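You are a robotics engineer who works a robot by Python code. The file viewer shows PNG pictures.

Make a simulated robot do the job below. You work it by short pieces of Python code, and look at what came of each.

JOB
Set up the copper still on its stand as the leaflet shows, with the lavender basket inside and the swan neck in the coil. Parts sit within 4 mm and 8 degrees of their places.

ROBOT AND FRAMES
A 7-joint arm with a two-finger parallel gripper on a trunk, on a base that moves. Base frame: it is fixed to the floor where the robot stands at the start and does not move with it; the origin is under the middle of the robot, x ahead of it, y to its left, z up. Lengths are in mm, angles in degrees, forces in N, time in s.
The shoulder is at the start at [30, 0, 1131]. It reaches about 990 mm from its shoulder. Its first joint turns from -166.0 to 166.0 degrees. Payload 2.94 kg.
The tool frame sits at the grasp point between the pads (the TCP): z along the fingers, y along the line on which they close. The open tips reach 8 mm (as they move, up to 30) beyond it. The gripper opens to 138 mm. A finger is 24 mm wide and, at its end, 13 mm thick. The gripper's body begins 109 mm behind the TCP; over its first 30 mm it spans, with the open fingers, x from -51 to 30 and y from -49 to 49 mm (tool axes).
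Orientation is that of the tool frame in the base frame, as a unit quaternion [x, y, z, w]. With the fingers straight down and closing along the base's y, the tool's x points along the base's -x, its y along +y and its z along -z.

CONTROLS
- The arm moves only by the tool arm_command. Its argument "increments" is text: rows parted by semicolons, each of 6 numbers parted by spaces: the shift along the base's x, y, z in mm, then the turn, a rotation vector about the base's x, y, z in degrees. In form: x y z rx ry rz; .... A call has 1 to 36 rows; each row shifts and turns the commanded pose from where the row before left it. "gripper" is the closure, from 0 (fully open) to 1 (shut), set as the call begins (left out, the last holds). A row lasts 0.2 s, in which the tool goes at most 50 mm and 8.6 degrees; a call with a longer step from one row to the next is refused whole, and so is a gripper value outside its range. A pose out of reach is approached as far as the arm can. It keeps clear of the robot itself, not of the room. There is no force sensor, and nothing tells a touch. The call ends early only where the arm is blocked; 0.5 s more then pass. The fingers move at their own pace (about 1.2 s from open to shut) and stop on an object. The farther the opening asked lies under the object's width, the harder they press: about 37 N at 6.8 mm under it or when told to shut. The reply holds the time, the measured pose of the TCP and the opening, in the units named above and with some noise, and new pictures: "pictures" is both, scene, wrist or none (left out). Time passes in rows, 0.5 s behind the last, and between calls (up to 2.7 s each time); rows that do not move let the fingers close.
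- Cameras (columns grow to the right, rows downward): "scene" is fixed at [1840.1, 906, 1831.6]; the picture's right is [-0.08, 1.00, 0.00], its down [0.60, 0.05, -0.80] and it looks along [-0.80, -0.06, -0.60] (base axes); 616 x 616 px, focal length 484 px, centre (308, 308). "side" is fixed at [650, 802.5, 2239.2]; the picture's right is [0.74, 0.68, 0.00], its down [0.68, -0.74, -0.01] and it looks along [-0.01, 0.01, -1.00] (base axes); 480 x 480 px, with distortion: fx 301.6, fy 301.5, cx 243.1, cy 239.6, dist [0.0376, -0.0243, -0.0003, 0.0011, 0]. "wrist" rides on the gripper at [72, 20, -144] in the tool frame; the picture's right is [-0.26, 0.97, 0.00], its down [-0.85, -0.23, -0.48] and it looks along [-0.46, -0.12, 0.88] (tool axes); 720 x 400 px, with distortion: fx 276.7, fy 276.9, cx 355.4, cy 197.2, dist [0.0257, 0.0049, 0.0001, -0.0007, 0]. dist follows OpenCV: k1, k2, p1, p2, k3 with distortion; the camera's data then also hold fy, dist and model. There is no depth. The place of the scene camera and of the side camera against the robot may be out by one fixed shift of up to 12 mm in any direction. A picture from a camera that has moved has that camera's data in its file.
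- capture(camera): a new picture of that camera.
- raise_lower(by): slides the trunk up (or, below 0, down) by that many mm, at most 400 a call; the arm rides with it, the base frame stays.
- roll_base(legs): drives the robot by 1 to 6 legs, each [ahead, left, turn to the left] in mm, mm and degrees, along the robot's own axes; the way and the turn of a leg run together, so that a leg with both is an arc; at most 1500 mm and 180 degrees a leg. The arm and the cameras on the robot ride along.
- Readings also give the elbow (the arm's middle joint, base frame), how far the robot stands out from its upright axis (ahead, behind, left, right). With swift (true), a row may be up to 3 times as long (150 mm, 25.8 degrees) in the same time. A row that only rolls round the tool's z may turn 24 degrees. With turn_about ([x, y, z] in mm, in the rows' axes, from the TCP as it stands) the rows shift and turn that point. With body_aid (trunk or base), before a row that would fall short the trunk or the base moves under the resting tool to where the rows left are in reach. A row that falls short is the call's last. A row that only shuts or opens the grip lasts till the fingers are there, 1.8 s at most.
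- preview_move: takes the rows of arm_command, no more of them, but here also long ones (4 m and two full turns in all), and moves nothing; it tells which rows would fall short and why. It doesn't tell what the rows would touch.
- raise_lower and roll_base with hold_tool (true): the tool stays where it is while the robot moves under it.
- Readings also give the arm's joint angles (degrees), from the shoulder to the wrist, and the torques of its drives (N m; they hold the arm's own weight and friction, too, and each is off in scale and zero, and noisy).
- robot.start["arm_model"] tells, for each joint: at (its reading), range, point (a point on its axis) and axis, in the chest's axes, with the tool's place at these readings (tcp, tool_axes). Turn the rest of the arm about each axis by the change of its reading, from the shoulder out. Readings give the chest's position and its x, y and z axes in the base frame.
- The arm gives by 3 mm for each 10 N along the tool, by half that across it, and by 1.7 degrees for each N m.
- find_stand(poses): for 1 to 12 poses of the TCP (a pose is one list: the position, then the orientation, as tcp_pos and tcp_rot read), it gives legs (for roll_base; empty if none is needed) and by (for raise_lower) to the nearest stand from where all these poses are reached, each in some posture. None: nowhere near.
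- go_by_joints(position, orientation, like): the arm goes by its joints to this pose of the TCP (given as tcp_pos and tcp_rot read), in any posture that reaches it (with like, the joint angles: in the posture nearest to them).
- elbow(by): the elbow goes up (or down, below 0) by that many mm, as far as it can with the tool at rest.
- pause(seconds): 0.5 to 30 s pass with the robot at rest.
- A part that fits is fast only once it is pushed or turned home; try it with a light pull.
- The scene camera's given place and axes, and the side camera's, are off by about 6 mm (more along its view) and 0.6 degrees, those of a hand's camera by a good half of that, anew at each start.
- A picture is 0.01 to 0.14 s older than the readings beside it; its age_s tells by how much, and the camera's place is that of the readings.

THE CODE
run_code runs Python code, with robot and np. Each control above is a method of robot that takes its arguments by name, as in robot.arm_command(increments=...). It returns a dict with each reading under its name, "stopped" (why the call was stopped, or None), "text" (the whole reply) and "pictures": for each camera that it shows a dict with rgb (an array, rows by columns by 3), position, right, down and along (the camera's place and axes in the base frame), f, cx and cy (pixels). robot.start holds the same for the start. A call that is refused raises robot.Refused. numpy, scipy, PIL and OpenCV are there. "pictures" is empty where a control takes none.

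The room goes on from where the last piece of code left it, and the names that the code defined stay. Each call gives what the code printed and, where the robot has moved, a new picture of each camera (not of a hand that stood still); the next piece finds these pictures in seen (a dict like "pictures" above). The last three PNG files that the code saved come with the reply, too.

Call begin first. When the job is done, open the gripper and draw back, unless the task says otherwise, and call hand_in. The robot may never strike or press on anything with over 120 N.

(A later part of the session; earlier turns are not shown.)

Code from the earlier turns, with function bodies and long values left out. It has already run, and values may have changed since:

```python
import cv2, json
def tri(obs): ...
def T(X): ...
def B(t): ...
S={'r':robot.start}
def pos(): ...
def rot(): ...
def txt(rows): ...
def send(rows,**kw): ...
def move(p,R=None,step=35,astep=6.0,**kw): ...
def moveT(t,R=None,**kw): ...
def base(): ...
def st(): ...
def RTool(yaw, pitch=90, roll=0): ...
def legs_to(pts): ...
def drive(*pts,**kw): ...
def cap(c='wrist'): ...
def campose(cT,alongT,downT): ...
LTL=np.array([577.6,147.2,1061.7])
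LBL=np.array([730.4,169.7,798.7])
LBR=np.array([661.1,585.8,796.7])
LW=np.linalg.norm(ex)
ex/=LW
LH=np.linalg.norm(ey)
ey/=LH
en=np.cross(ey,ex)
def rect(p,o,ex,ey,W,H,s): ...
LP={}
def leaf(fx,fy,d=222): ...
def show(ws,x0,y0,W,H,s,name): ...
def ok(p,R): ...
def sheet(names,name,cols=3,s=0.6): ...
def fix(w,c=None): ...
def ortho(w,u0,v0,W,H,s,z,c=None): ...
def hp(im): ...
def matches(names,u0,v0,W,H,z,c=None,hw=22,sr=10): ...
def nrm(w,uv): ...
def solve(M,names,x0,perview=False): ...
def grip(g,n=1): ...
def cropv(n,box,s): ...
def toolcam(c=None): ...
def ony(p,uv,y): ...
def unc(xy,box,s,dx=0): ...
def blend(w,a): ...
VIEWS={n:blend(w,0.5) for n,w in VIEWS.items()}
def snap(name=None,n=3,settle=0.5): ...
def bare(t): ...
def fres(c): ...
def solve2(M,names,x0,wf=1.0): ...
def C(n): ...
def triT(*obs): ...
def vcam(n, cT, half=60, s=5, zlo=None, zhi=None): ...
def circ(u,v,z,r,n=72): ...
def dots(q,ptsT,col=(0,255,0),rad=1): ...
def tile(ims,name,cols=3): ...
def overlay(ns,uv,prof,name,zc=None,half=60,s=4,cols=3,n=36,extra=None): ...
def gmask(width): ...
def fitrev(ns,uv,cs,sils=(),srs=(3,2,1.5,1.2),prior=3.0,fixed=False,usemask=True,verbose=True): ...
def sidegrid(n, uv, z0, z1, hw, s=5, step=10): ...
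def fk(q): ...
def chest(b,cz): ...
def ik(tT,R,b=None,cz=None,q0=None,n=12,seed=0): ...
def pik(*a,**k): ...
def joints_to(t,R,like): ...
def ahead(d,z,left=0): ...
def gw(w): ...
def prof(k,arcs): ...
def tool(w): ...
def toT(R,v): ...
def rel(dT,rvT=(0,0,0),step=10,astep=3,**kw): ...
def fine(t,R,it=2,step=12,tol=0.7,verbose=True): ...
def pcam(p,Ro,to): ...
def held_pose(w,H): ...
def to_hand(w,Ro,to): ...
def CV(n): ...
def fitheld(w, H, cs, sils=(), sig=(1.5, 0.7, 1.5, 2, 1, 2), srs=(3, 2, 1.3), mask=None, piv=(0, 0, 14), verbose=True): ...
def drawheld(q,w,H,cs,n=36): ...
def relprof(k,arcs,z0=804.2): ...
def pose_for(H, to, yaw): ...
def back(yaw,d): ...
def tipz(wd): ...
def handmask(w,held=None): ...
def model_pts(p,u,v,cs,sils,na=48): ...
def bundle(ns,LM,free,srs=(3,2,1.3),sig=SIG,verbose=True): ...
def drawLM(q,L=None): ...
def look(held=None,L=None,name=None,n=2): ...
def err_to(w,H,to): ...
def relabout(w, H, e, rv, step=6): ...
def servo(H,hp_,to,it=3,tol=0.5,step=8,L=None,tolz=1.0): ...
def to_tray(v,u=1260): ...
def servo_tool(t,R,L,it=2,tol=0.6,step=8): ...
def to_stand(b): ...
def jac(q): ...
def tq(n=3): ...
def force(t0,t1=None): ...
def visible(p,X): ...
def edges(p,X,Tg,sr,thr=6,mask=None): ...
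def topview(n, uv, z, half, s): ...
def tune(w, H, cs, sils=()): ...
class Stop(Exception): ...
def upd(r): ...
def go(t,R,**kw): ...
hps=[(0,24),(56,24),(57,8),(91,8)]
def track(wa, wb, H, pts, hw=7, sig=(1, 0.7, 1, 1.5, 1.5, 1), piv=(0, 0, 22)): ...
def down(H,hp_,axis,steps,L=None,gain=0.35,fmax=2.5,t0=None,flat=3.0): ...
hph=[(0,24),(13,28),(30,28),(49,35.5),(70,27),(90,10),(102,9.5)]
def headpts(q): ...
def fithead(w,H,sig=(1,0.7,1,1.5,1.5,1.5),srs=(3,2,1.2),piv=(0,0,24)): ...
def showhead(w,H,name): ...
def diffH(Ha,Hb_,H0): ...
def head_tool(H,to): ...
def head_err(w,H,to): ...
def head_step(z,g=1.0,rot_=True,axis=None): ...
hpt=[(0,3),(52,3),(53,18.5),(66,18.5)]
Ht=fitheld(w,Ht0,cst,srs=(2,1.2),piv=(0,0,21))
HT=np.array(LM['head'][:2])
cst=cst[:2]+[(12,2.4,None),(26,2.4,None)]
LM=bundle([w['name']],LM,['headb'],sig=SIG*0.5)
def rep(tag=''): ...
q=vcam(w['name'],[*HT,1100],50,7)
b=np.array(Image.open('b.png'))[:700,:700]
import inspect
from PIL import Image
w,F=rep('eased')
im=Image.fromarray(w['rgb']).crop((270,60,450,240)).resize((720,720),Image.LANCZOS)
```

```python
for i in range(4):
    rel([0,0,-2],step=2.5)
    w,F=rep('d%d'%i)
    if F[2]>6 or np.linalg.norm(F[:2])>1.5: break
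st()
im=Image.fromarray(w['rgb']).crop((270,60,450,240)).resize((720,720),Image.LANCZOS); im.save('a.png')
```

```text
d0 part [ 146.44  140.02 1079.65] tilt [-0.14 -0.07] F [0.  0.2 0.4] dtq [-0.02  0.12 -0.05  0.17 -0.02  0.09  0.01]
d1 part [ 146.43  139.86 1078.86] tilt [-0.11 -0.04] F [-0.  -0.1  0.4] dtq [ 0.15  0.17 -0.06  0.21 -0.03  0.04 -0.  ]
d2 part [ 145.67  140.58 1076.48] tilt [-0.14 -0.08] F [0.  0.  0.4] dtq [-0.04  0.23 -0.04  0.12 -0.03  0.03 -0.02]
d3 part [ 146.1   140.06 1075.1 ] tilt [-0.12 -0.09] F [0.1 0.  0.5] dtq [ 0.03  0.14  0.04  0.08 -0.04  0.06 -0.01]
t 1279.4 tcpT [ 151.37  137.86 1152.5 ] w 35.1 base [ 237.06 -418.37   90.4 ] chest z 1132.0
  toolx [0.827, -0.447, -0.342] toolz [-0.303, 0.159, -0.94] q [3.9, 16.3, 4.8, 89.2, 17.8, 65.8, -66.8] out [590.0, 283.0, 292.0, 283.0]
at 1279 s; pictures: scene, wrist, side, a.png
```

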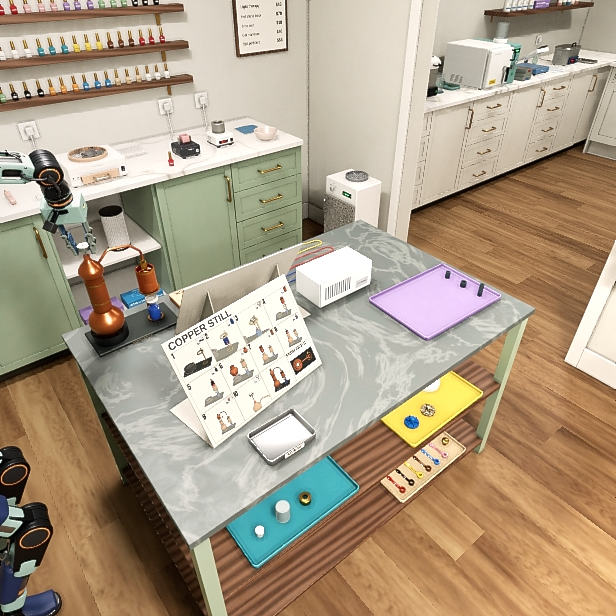

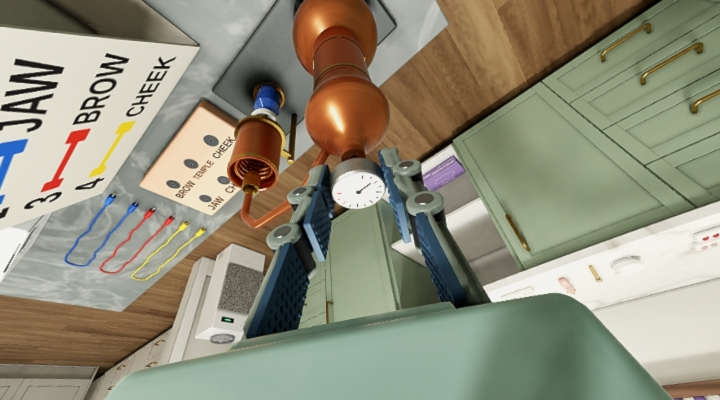

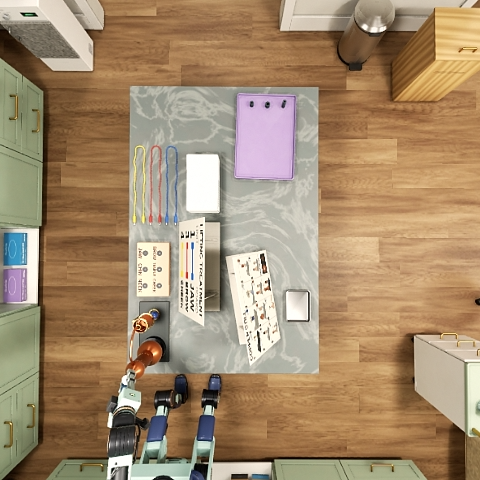

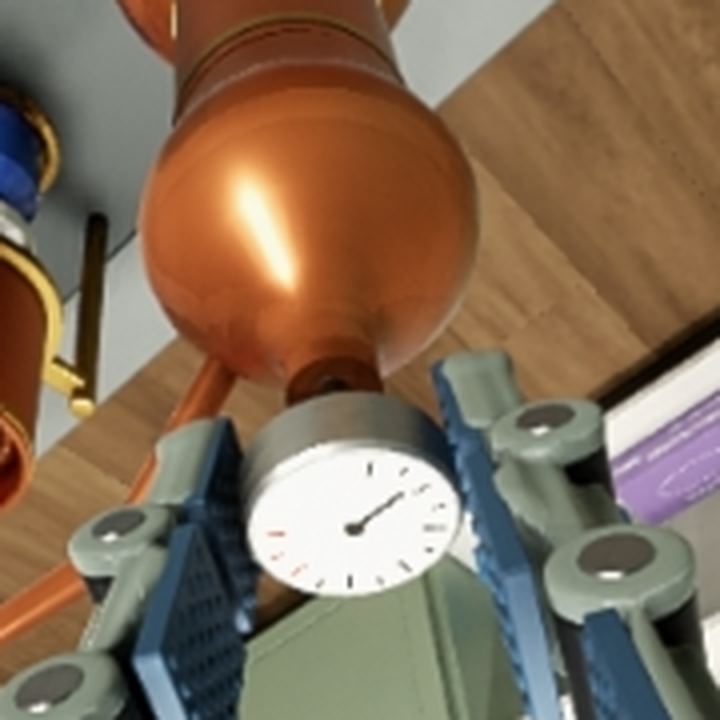

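```python
import os,glob
print(os.getcwd()); print(sorted([(round(os.path.getmtime(f))%100000,f) for f in glob.glob('*.png')]))
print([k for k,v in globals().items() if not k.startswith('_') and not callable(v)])
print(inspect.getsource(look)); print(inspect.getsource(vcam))
```

```text
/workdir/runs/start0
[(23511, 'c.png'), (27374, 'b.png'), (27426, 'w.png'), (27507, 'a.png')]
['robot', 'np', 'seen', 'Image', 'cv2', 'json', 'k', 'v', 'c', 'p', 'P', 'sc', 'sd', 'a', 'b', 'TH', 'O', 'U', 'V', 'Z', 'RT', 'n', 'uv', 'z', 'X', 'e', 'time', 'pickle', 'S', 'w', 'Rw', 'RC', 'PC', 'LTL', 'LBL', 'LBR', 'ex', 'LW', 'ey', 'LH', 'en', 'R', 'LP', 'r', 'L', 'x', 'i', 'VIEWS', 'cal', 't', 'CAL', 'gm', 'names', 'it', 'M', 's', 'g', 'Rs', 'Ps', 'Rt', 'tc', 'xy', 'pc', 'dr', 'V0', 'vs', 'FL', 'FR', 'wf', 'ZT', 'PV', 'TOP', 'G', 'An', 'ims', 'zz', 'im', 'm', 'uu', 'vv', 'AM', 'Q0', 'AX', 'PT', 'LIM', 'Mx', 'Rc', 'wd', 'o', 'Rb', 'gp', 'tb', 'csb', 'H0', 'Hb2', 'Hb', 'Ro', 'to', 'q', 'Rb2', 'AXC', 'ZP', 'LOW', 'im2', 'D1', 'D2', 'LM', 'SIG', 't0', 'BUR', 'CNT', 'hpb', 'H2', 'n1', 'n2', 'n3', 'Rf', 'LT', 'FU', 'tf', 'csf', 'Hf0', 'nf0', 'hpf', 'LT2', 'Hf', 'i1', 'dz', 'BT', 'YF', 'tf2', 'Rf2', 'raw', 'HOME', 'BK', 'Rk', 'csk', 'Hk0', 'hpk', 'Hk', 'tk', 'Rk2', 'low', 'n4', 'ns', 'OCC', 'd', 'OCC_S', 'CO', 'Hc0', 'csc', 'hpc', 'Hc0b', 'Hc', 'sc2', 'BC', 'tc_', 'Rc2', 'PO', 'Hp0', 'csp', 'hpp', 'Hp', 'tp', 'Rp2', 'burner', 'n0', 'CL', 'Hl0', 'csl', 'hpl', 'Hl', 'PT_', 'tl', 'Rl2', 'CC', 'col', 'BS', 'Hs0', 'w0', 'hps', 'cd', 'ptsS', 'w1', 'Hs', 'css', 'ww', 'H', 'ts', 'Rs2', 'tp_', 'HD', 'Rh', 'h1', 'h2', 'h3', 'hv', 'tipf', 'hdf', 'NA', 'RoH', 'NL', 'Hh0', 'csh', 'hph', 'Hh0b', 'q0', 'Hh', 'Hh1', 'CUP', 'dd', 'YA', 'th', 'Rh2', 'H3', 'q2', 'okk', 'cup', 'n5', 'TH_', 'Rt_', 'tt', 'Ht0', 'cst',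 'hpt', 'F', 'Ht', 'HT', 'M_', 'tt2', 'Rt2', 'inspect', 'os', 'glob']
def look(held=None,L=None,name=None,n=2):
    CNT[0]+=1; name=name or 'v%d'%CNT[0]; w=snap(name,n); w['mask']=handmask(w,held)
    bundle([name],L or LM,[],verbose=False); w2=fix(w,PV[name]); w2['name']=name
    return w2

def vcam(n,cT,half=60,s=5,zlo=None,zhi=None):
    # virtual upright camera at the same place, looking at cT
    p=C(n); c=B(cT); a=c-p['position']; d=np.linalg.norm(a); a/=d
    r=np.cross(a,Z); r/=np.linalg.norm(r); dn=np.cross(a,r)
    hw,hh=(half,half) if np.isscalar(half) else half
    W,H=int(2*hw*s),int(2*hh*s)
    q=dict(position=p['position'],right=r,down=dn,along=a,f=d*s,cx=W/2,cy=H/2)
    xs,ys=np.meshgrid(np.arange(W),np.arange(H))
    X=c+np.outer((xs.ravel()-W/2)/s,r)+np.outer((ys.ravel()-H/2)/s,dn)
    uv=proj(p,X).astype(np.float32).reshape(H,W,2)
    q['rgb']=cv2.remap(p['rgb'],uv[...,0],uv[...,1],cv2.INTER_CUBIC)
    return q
at 1279 s; pictures: none, as the robot has not moved
```

```python
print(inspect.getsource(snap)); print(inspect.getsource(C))
for n,p in VIEWS.items():
    if not (n[0]=='v' and n[1:].isdigit()):
        try:
            q=C(n); print(n, T(q['position']).round(0), np.round(q['along'],2), q['rgb'].shape)
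        except Exception as e: print(n,e)
print(LTL,LBL,LBR,LW,LH,ex,ey,en)
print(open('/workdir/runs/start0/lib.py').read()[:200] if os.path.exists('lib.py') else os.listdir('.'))
```

```text
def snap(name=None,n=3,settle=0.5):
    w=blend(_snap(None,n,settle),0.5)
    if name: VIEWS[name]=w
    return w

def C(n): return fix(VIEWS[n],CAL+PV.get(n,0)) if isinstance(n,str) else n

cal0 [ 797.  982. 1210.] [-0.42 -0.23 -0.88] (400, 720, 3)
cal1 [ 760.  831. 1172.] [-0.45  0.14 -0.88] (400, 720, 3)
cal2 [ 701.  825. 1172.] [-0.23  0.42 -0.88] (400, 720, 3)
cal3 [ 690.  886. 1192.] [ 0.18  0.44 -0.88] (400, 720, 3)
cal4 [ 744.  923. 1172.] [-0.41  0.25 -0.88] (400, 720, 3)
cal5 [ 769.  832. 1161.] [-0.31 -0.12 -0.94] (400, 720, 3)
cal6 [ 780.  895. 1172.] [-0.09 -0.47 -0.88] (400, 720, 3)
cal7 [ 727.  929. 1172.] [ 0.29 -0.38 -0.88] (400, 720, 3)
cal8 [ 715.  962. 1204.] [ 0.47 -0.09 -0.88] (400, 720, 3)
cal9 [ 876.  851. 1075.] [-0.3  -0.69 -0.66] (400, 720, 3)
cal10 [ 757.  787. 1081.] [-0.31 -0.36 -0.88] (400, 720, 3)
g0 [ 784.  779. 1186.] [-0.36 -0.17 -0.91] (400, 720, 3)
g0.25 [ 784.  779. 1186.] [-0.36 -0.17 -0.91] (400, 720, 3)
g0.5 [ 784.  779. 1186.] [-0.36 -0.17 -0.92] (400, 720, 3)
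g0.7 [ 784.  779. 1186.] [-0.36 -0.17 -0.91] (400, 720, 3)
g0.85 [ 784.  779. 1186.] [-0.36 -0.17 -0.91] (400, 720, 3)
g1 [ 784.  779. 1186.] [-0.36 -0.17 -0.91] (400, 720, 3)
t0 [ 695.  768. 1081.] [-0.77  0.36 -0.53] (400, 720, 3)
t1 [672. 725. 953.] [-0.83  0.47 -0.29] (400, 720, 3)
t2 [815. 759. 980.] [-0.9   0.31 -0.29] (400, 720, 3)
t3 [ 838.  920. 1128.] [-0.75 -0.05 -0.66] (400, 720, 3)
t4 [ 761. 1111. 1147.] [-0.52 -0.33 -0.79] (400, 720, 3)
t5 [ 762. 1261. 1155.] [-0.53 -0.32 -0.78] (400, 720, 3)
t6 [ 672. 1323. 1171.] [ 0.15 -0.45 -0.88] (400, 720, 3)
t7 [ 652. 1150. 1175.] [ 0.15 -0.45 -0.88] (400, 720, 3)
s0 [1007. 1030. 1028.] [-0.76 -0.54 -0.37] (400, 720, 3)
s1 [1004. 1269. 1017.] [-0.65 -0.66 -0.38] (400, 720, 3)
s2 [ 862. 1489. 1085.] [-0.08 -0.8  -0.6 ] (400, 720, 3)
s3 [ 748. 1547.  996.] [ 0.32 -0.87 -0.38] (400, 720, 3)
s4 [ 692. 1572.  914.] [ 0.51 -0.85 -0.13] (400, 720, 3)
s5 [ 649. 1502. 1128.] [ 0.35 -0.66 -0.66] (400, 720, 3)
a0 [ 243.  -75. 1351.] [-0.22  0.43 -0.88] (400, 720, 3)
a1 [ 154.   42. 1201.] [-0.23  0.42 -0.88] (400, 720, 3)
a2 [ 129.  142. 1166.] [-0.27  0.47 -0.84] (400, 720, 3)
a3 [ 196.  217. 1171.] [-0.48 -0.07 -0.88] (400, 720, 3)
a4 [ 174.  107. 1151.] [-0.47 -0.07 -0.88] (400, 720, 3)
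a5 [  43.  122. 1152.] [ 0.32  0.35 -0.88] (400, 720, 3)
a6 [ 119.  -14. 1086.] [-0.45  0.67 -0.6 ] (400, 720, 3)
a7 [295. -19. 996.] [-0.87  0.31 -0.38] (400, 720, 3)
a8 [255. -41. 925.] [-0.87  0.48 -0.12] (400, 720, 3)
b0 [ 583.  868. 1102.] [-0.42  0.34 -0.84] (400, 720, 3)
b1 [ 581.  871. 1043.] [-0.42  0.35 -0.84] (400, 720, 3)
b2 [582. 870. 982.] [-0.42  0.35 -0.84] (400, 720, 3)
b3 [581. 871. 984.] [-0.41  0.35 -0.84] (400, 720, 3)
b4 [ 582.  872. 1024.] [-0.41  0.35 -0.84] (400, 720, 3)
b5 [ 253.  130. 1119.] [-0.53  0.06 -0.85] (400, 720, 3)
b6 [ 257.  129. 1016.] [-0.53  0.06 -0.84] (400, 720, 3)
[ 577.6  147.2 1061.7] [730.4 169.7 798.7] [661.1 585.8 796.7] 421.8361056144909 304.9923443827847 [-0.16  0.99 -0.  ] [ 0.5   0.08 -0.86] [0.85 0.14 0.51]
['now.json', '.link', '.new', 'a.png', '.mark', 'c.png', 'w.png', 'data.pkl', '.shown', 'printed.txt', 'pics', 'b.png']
at 1279 s; pictures: none, as the robot has not moved
```

```python
print([n for n in VIEWS if (n[0]=='v' and n[1:].isdigit())][:5], len(VIEWS))
print(os.listdir('pics')[:20], len(os.listdir('pics')))
print(type(LP), (LP.keys() if hasattr(LP,'keys') else len(LP)))
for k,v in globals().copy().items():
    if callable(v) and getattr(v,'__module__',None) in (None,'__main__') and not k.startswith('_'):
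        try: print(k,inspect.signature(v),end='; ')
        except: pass
```

```text
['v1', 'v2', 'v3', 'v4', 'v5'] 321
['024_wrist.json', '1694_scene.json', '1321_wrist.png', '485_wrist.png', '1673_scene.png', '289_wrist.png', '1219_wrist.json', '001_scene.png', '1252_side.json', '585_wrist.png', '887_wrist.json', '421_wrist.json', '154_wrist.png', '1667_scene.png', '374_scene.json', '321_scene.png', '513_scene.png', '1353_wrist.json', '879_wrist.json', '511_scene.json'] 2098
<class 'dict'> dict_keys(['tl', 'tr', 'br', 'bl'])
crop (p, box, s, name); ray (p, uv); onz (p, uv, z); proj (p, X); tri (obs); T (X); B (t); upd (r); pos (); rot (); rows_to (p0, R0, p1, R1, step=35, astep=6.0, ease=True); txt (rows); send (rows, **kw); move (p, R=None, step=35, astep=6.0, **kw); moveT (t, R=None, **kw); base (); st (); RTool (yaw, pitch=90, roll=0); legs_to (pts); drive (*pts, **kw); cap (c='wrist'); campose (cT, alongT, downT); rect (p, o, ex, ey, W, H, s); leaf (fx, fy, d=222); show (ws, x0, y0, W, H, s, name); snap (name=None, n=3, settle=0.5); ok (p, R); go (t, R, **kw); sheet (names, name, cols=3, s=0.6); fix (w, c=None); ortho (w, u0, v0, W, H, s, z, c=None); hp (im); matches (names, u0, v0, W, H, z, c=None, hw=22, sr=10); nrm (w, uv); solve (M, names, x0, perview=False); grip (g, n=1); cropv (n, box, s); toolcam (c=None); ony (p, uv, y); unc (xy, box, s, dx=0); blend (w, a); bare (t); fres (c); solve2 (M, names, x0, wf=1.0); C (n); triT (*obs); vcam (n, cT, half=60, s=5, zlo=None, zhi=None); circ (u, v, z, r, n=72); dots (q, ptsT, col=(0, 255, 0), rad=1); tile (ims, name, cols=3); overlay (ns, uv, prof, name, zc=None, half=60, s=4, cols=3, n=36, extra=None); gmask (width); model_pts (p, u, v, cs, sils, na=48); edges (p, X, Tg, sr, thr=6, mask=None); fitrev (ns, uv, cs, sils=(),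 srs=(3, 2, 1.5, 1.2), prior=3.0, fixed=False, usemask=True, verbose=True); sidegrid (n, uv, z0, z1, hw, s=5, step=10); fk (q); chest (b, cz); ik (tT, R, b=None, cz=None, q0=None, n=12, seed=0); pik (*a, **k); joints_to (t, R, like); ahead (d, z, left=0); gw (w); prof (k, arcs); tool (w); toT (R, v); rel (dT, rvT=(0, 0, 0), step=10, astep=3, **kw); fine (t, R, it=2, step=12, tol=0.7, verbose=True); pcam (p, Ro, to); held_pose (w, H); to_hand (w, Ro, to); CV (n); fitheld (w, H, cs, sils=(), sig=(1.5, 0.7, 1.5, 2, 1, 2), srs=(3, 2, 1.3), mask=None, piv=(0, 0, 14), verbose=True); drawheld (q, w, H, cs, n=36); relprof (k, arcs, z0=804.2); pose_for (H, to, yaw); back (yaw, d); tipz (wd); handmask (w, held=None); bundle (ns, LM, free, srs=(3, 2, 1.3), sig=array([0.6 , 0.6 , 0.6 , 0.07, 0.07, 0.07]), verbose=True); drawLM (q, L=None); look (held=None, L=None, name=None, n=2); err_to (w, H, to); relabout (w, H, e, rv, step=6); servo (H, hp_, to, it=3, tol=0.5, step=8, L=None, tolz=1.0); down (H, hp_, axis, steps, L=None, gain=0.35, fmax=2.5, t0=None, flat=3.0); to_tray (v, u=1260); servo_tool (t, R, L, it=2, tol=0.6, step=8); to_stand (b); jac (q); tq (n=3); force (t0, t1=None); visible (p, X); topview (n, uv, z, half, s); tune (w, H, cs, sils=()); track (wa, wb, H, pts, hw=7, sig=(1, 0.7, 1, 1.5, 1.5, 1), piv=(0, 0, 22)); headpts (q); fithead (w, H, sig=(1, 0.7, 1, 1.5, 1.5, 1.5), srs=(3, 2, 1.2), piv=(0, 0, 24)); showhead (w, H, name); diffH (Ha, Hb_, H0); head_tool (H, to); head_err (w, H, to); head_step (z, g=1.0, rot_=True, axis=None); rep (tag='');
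at 1279 s; pictures: none, as the robot has not moved
```

```python
res=[]
for f in glob.glob('pics/*_wrist.json'):
    j=json.load(open(f))
    if not res: print(j)
    p=np.array(j['position']); c=LTL+ex*LW*0.4+ey*LH*0.8
    a=np.array(j['along']); d=c-p
    res.append((np.linalg.norm(d),float(d@a/np.linalg.norm(d)),float(-d@en/np.linalg.norm(d)),f))
res.sort()
for r_ in res[:30]: print(r_)
```

```text
{'position': [907.2, 880.7, 1047.8], 'right': [0.7934, -0.6087, 0.002], 'down': [-0.3077, -0.3982, 0.8642], 'along': [-0.5252, -0.6863, -0.5031], 'f': 276.7, 'cx': 355.4, 'cy': 197.2, 'fy': 276.9, 'dist': [0.0257, 0.0049, 0.0001, -0.0007, 0], 'model': 'radial', 'age_s': 0.099}
(np.float64(147.21912829649736), 0.816821785680354, 0.4399715707184686, 'pics/436_wrist.json')
(np.float64(147.21912829649736), 0.816821785680354, 0.4399715707184686, 'pics/437_wrist.json')
(np.float64(147.21912829649736), 0.816821785680354, 0.4399715707184686, 'pics/438_wrist.json')
(np.float64(147.3335003752394), 0.820252239214775, 0.44459036293427034, 'pics/443_wrist.json')
(np.float64(147.3335003752394), 0.820252239214775, 0.44459036293427034, 'pics/444_wrist.json')
(np.float64(148.3949294319879), 0.8205172907689142, 0.7161681966533271, 'pics/596_wrist.json')
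(np.float64(148.3949294319879), 0.8205172907689142, 0.7161681966533271, 'pics/597_wrist.json')
(np.float64(148.3949294319879), 0.8205172907689142, 0.7161681966533271, 'pics/598_wrist.json')
(np.float64(148.5315141030746), 0.8169299918377076, 0.7089807328314195, 'pics/592_wrist.json')
(np.float64(148.5315141030746), 0.8169299918377076, 0.7089807328314195, 'pics/593_wrist.json')
(np.float64(149.06595841470158), 0.8213047789368174, 0.4453595422452421, 'pics/432_wrist.json')
(np.float64(149.06595841470158), 0.8213047789368174, 0.4453595422452421, 'pics/433_wrist.json')
(np.float64(149.19601345647573), 0.8251385239027547, 0.4486925242817711, 'pics/428_wrist.json')
(np.float64(149.19601345647573), 0.8251385239027547, 0.4486925242817711, 'pics/429_wrist.json')
(np.float64(149.4632569209568), 0.8215005738212866, 0.7153600383161368, 'pics/603_wrist.json')
(np.float64(149.4632569209568), 0.8215005738212866, 0.7153600383161368, 'pics/604_wrist.json')
(np.float64(149.70889834862518), 0.819702308563952, 0.7143682447765328, 'pics/588_wrist.json')
(np.float64(149.70889834862518), 0.819702308563952, 0.7143682447765328, 'pics/589_wrist.json')
(np.float64(150.55326278893762), 0.824489854410981, 0.4475715748670656, 'pics/424_wrist.json')
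(np.float64(150.55326278893762), 0.824489854410981, 0.4475715748670656, 'pics/425_wrist.json')
(np.float64(150.82252744336702), 0.8173736964227136, 0.7126872383945722, 'pics/584_wrist.json')
(np.float64(150.82252744336702), 0.8173736964227136, 0.7126872383945722, 'pics/585_wrist.json')
(np.float64(151.40890320861024), 0.8122821657688912, 0.7059461125008631, 'pics/580_wrist.json')
(np.float64(151.40890320861024), 0.8122821657688912, 0.7059461125008631, 'pics/581_wrist.json')
(np.float64(153.85809846385754), 0.8231449126559278, 0.44442920524454255, 'pics/420_wrist.json')
(np.float64(153.85809846385754), 0.8231449126559278, 0.44442920524454255, 'pics/421_wrist.json')
(np.float64(153.86042083550484), 0.8105515501104081, 0.7039095555345314, 'pics/576_wrist.json')
(np.float64(153.86042083550484), 0.8105515501104081, 0.7039095555345314, 'pics/577_wrist.json')
(np.float64(157.789020341215), 0.8046334672965016, 0.6973310478784001, 'pics/572_wrist.json')
(np.float64(157.789020341215), 0.8046334672965016, 0.6973310478784001, 'pics/573_wrist.json')
at 1279 s; pictures: none, as the robot has not moved
```

```python
def loadp(f):
    j=json.load(open(f)); p={k:(np.array(v) if isinstance(v,list) else v) for k,v in j.items()}
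    p['rgb']=np.array(Image.open(f.replace('.json','.png')).convert('RGB')); return p
def best(fx,fy,k=8):
    res=[]; c=B(LTL+ex*LW*fx+ey*LH*fy); nB=B(LTL+en)-B(LTL)
    for f in glob.glob('pics/*_wrist.json'):
        j=json.load(open(f)); p=np.array(j['position']); a=np.array(j['along']); d=c-p; D=np.linalg.norm(d)
        if d@a/D>0.75 and -d@nB/D>0.8: res.append((round(D),round(float(d@a/D),2),round(float(-d@nB/D),2),f))
    res.sort(); return res[:k]
print(best(0.37,0.83,20)); print(best(0.62,0.83,20))
p=loadp(best(0.37,0.83)[0][3]); Image.fromarray(p['rgb']).save('a.png')
p2=loadp(best(0.62,0.83)[0][3]); Image.fromarray(p2['rgb']).save('b.png')
```

```text
[(256, 0.88, 0.88, 'pics/029_wrist.json'), (256, 0.88, 0.88, 'pics/030_wrist.json'), (256, 0.88, 0.88, 'pics/031_wrist.json'), (338, 0.91, 0.91, 'pics/013_wrist.json'), (338, 0.91, 0.91, 'pics/014_wrist.json'), (610, 0.95, 0.91, 'pics/010_wrist.json')]
[(251, 0.88, 0.88, 'pics/024_wrist.json'), (251, 0.88, 0.88, 'pics/025_wrist.json'), (251, 0.88, 0.88, 'pics/026_wrist.json'), (251, 0.88, 0.88, 'pics/027_wrist.json'), (337, 0.92, 0.92, 'pics/013_wrist.json'), (337, 0.92, 0.92, 'pics/014_wrist.json'), (612, 0.98, 0.9, 'pics/010_wrist.json')]
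at 1279 s; pictures: a.png, b.png
```

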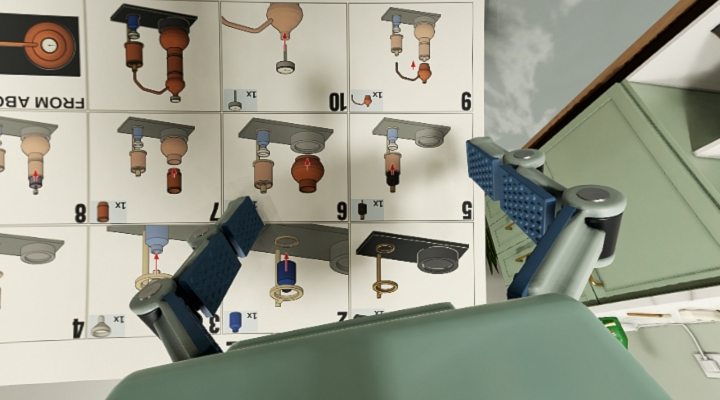

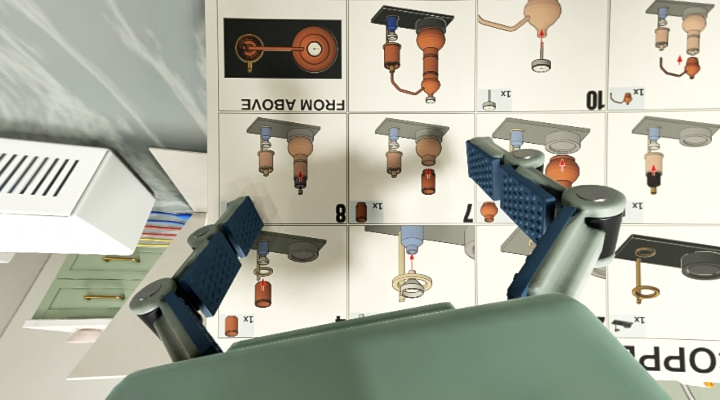

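```python
def avg(fs): return np.mean([np.array(Image.open('pics/%03d_wrist.png'%i).convert('RGB')).astype(float) for i in fs],0).astype(np.uint8)
A=avg([29,30,31]); Bq=avg([24,25,26,27])
def cr(I,box,s): return Image.fromarray(I).crop(box).resize(((box[2]-box[0])*s,(box[3]-box[1])*s),Image.LANCZOS).rotate(180)
i1=cr(A,(125,5,205,110),9); i2=cr(Bq,(378,3,458,108),9)
im=Image.new('RGB',(1440,945)); im.paste(i1,(0,0)); im.paste(i2,(720,0)); im.save('a.png')
i1=cr(A,(222,0,322,110),8); i2=cr(Bq,(478,0,578,110),8)
im=Image.new('RGB',(1600,880)); im.paste(i1,(0,0)); im.paste(i2,(800,0)); im.save('b.png')
```

```text
at 1279 s; pictures: a.png, b.png
```

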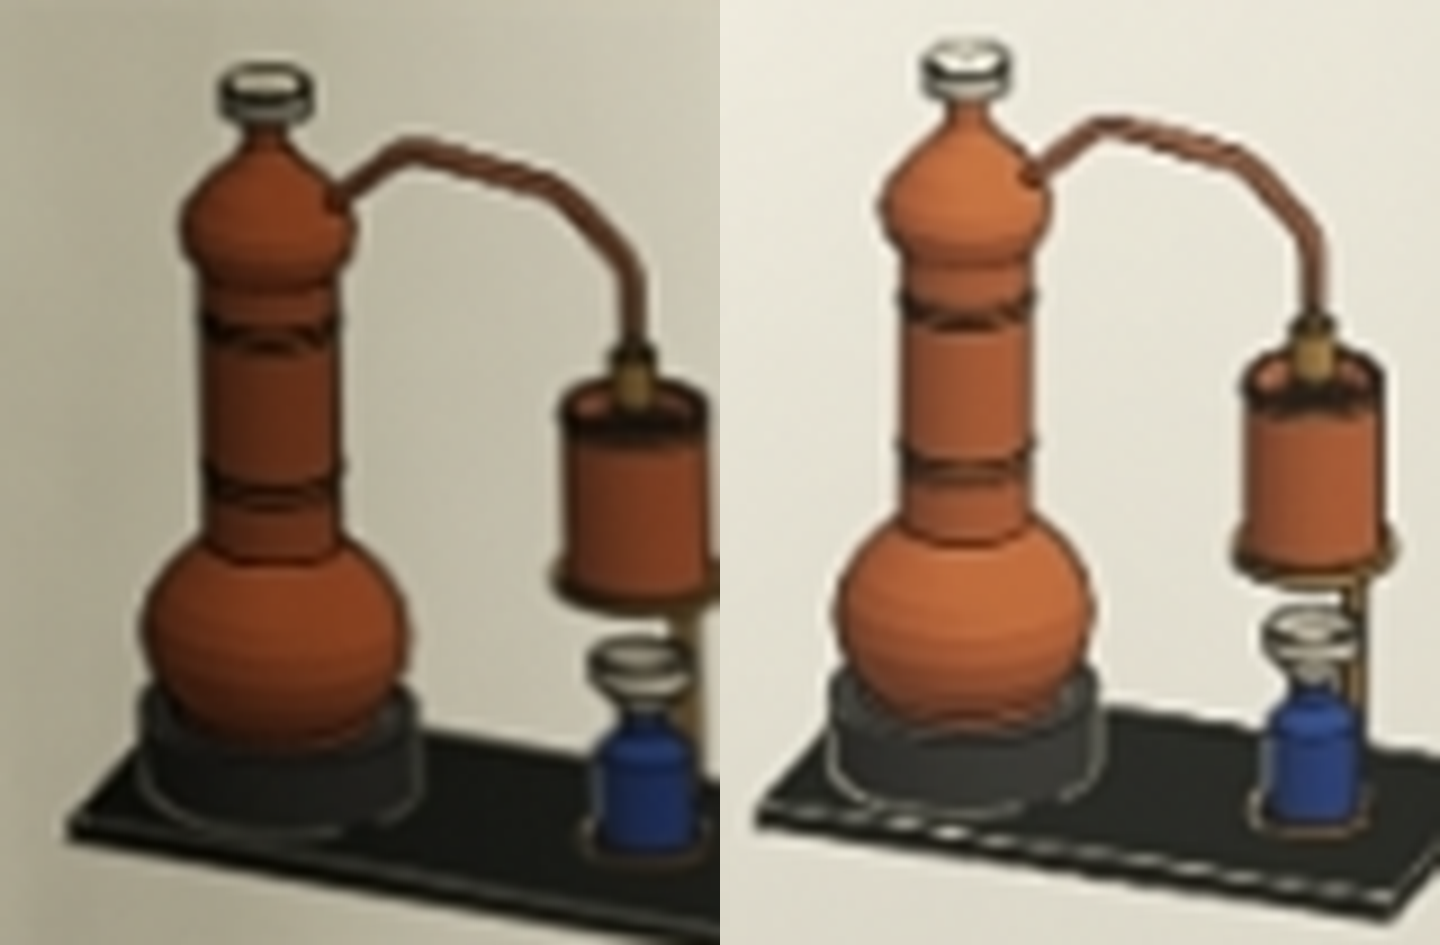

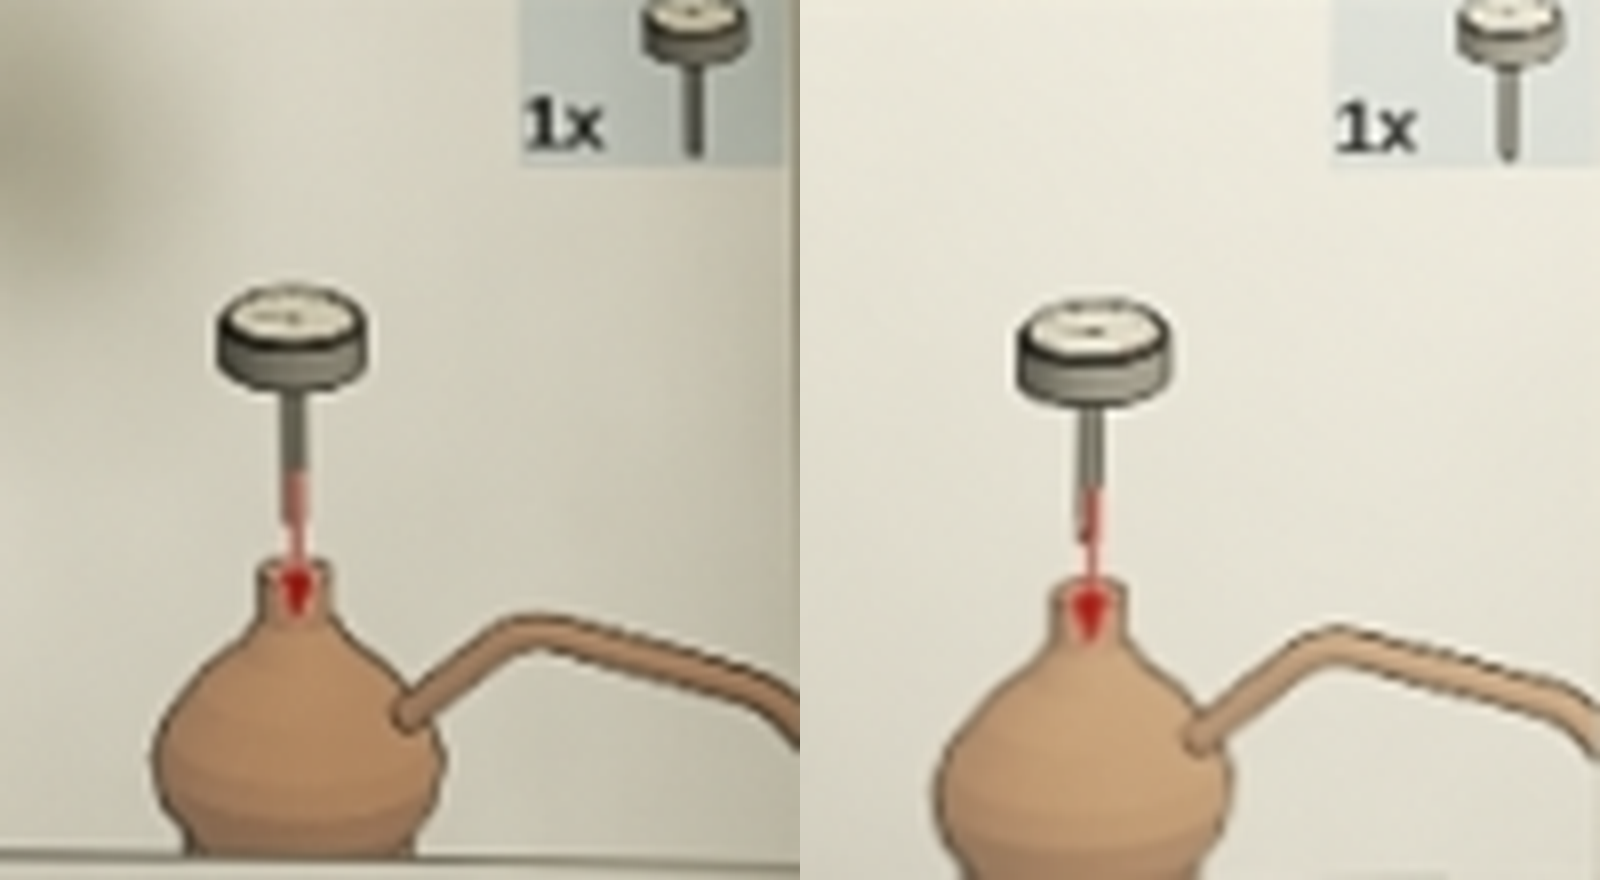

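```python
print('hps',np.array(hps).round(1).tolist()); print('hph',np.array(hph).round(1).tolist()); print('cst',cst)
grip(gw(52))
w=look(); Image.fromarray(w['rgb']).crop((270,60,450,240)).resize((720,720),Image.LANCZOS).save('a.png')
rel([0,0,50],step=10)
st()
w=look(); print(w['name'])
q=vcam(w['name'],[147,140,1110],half=60,s=6); Image.fromarray(q['rgb']).save('b.png')
```

```text
hps [[0, 24], [56, 24], [57, 8], [91, 8]]
hph [[0.0, 24.0], [13.0, 28.0], [30.0, 28.0], [49.0, 35.5], [70.0, 27.0], [90.0, 10.0], [102.0, 9.5]]
cst [(65.6, np.float64(16.432894003130226), 'a'), (53.3, np.float64(17.831072044650938), 'f'), (12, 2.4, None), (26, 2.4, None)]
t 1281.9 tcpT [ 151.17  137.5  1202.5 ] w 52.4 base [ 237.06 -418.37   90.4 ] chest z 1132.0
  toolx [0.827, -0.447, -0.342] toolz [-0.303, 0.159, -0.94] q [3.8, 15.4, 4.8, 82.2, 17.0, 73.2, -64.2] out [598.0, 283.0, 292.0, 283.0]
v276
at 1282 s; pictures: scene, wrist, side, a.png, b.png
```

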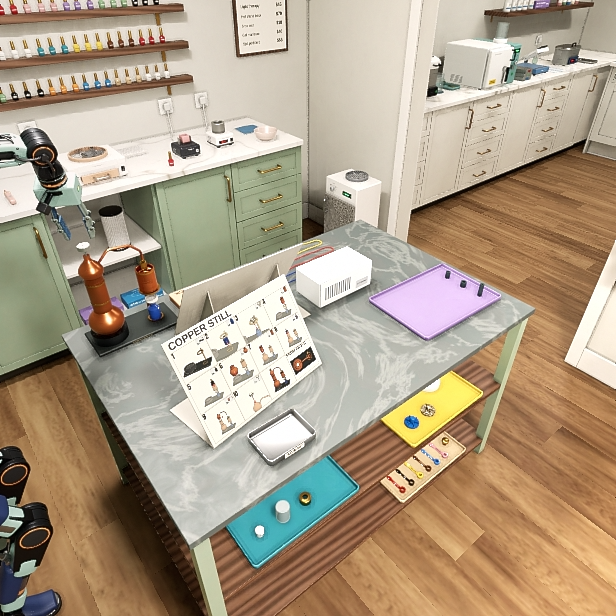

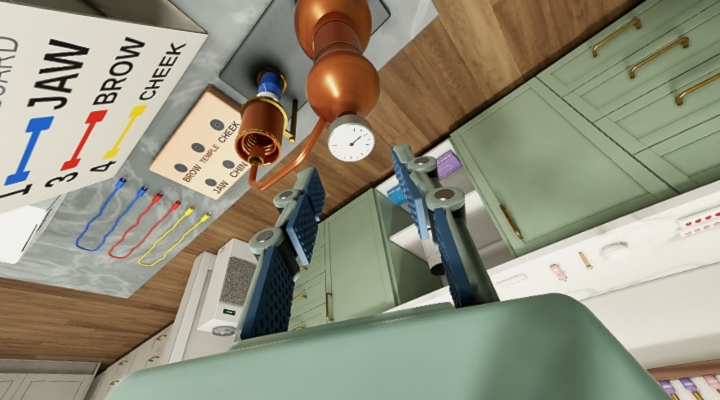

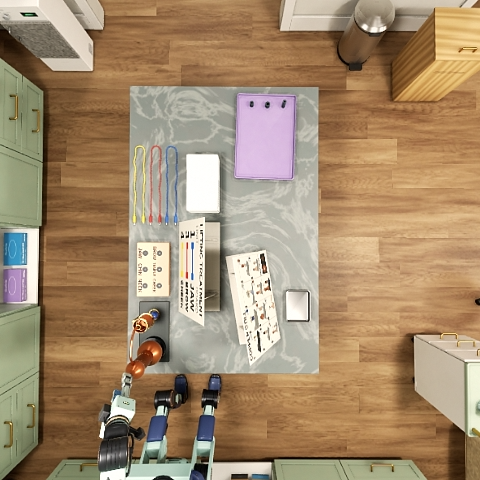

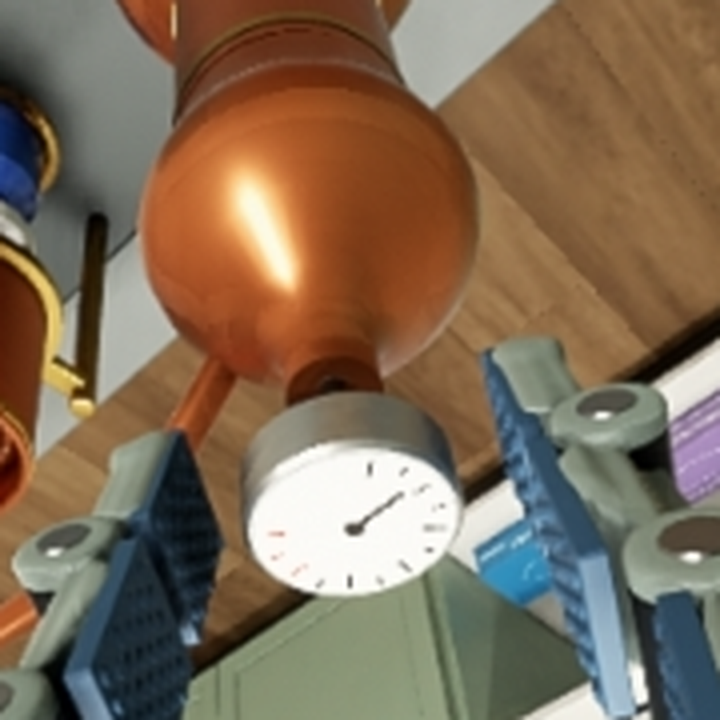

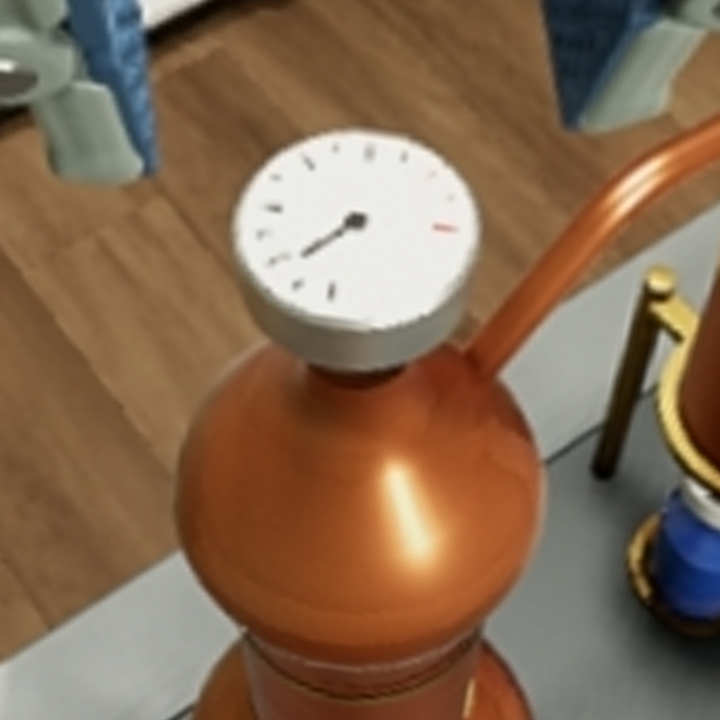

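```python
go([225,110,1205],RTool(150,60,0))
go([270,110,1130],RTool(150,55,0))
st()
w=look(); n1=w['name']
q=vcam(n1,[147,140,1100],half=(55,65),s=7); Image.fromarray(q['rgb']).save('a.png')
print(T(w['position']))
```

```text
t 1285.6 tcpT [ 269.35  111.75 1130.8 ] w 52.4 base [ 237.06 -418.37   90.4 ] chest z 1132.0
  toolx [0.706, -0.415, -0.574] toolz [-0.5, 0.283, -0.819] q [22.1, 14.3, -0.3, 101.4, 39.1, 65.0, -98.9] out [574.0, 283.0, 292.0, 283.0]
[ 382.54   23.09 1207.3 ]
at 1286 s; pictures: scene, wrist, side, a.png
```

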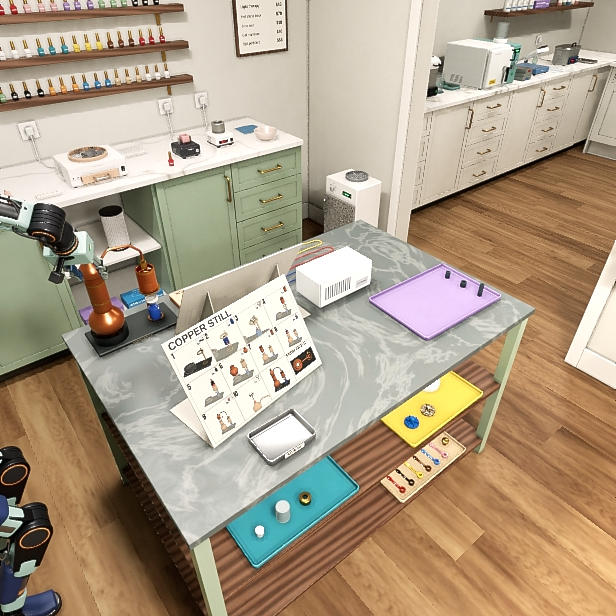

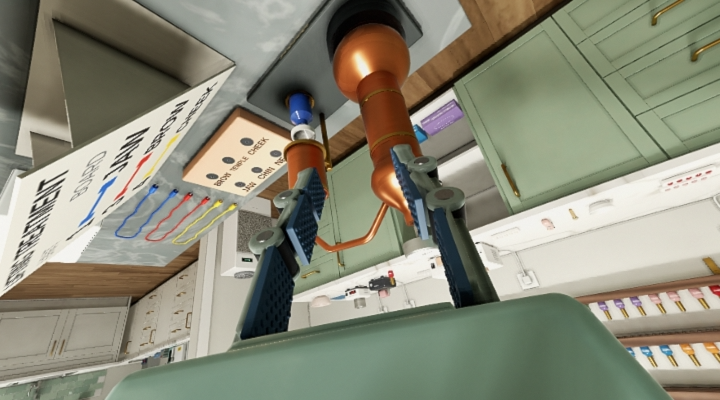

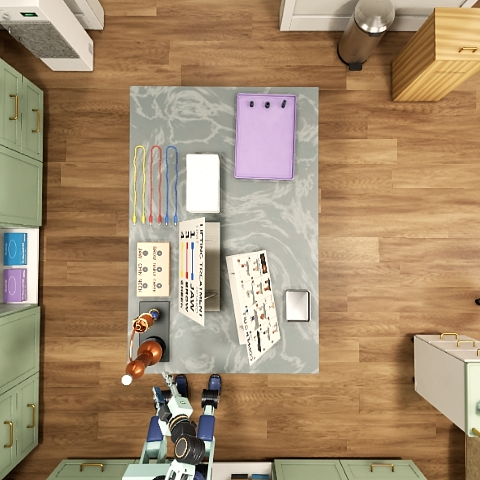

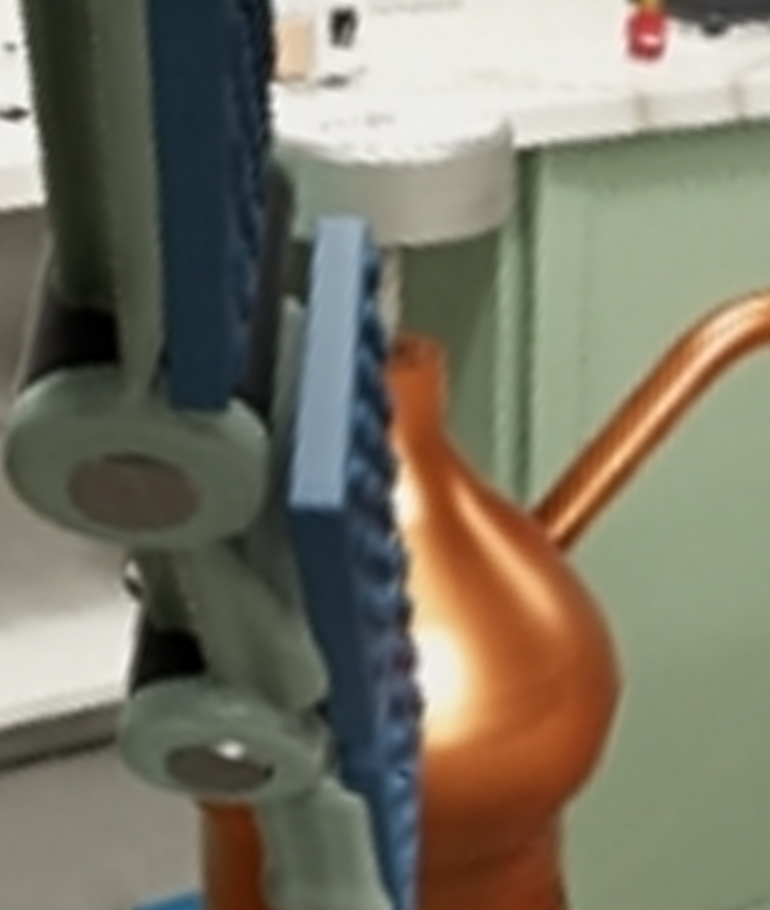

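```python
grip(0)
go([232,95,1115],RTool(150,55,0),step=15)
st()
w=look(n=4); n1=w['name']
q=vcam(n1,[147,140,1100],half=(55,65),s=7); Image.fromarray(q['rgb']).save('a.png')
print(T(w['position']))
```

```text
t 1288.9 tcpT [ 233.47   95.23 1112.5 ] w 138.0 base [ 237.06 -418.37   90.4 ] chest z 1132.0
  toolx [0.709, -0.411, -0.574] toolz [-0.495, 0.29, -0.819] q [19.7, 10.8, 1.4, 108.8, 40.4, 59.0, -98.7] out [589.0, 283.0, 292.0, 283.0]
[ 346.5     6.42 1190.39]
at 1289 s; pictures: scene, wrist, side, a.png
```

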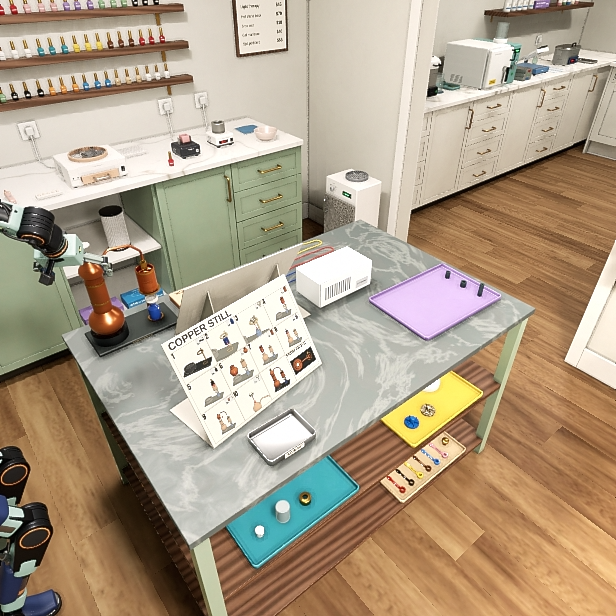

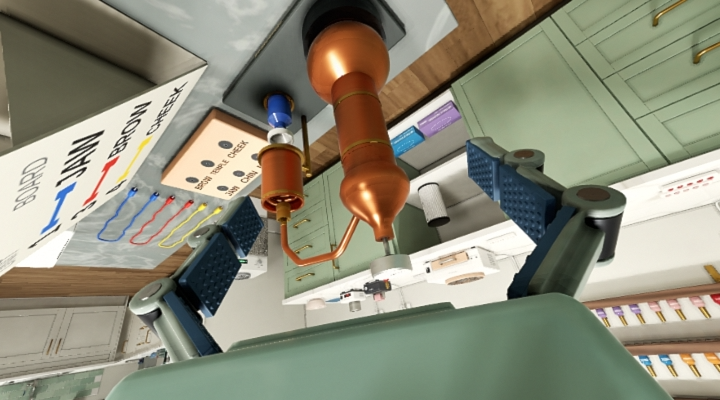

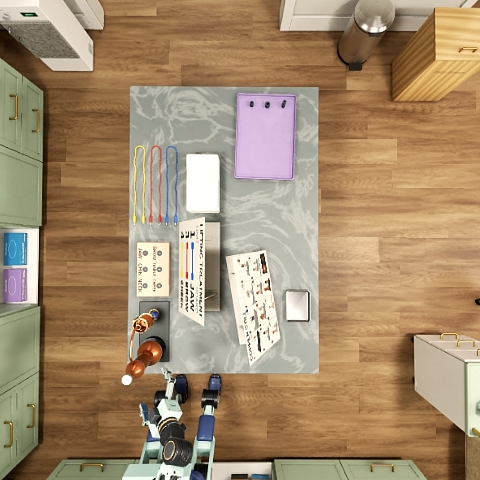

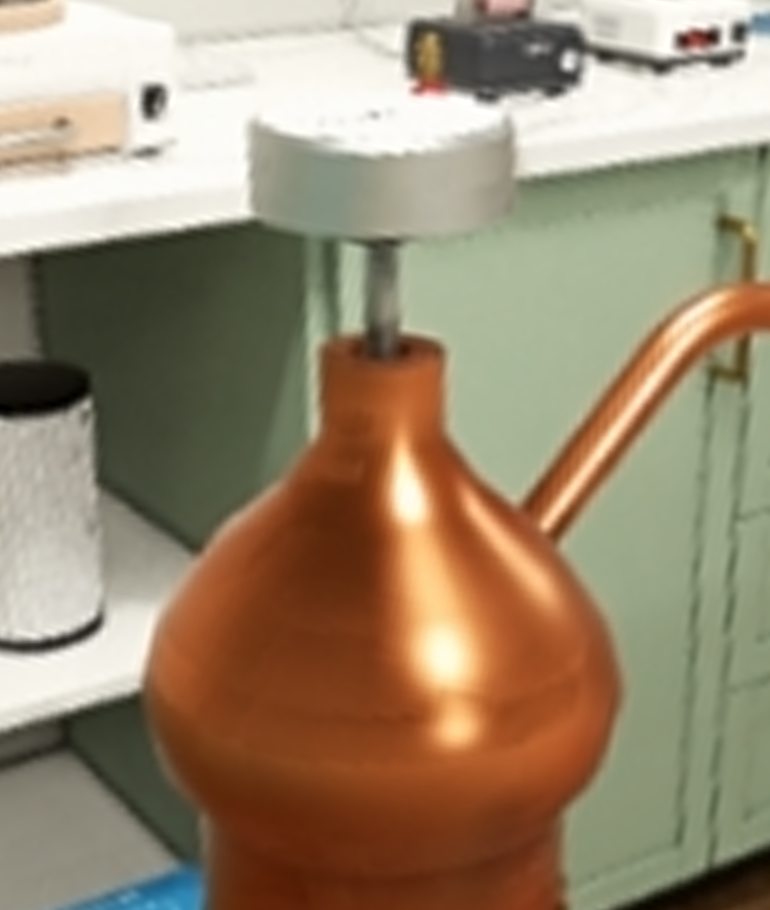

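```python
go([245,100,1205],RTool(150,60,0),step=20)
grip(gw(54))
go([151.2,137.5,1205],RTool(152,70,0),step=20)
go([151.2,137.5,1180],RTool(152,70,0),step=8)
w=look(); e,rv,t=err_to(w,Ht,[146.6,140.05,0]); print(t,e,rv)
rel([e[0],e[1],-12],step=4)
w=look(); e,rv,t=err_to(w,Ht,[146.6,140.05,0]); print(t,e,rv)
st()
Image.fromarray(w['rgb']).crop((270,60,450,240)).resize((720,720),Image.LANCZOS).save('a.png')
```

```text
move err [3.12 1.72 0.3 ]
[ 147.72  140.16 1101.2 ] [   -1.12    -0.11 -1101.2 ] [-0.29 -0.09  0.  ]
[ 146.21  139.64 1090.73] [    0.39     0.41 -1090.73] [-0.32 -0.13  0.  ]
t 1298.3 tcpT [ 150.95  136.07 1168.5 ] w 53.4 base [ 237.06 -418.37   90.4 ] chest z 1132.0
  toolx [0.832, -0.434, -0.346] toolz [-0.308, 0.157, -0.938] q [4.9, 15.8, 6.0, 87.3, 17.3, 68.1, -66.5] out [597.0, 283.0, 292.0, 283.0]
at 1298 s; pictures: scene, wrist, side, a.png
```

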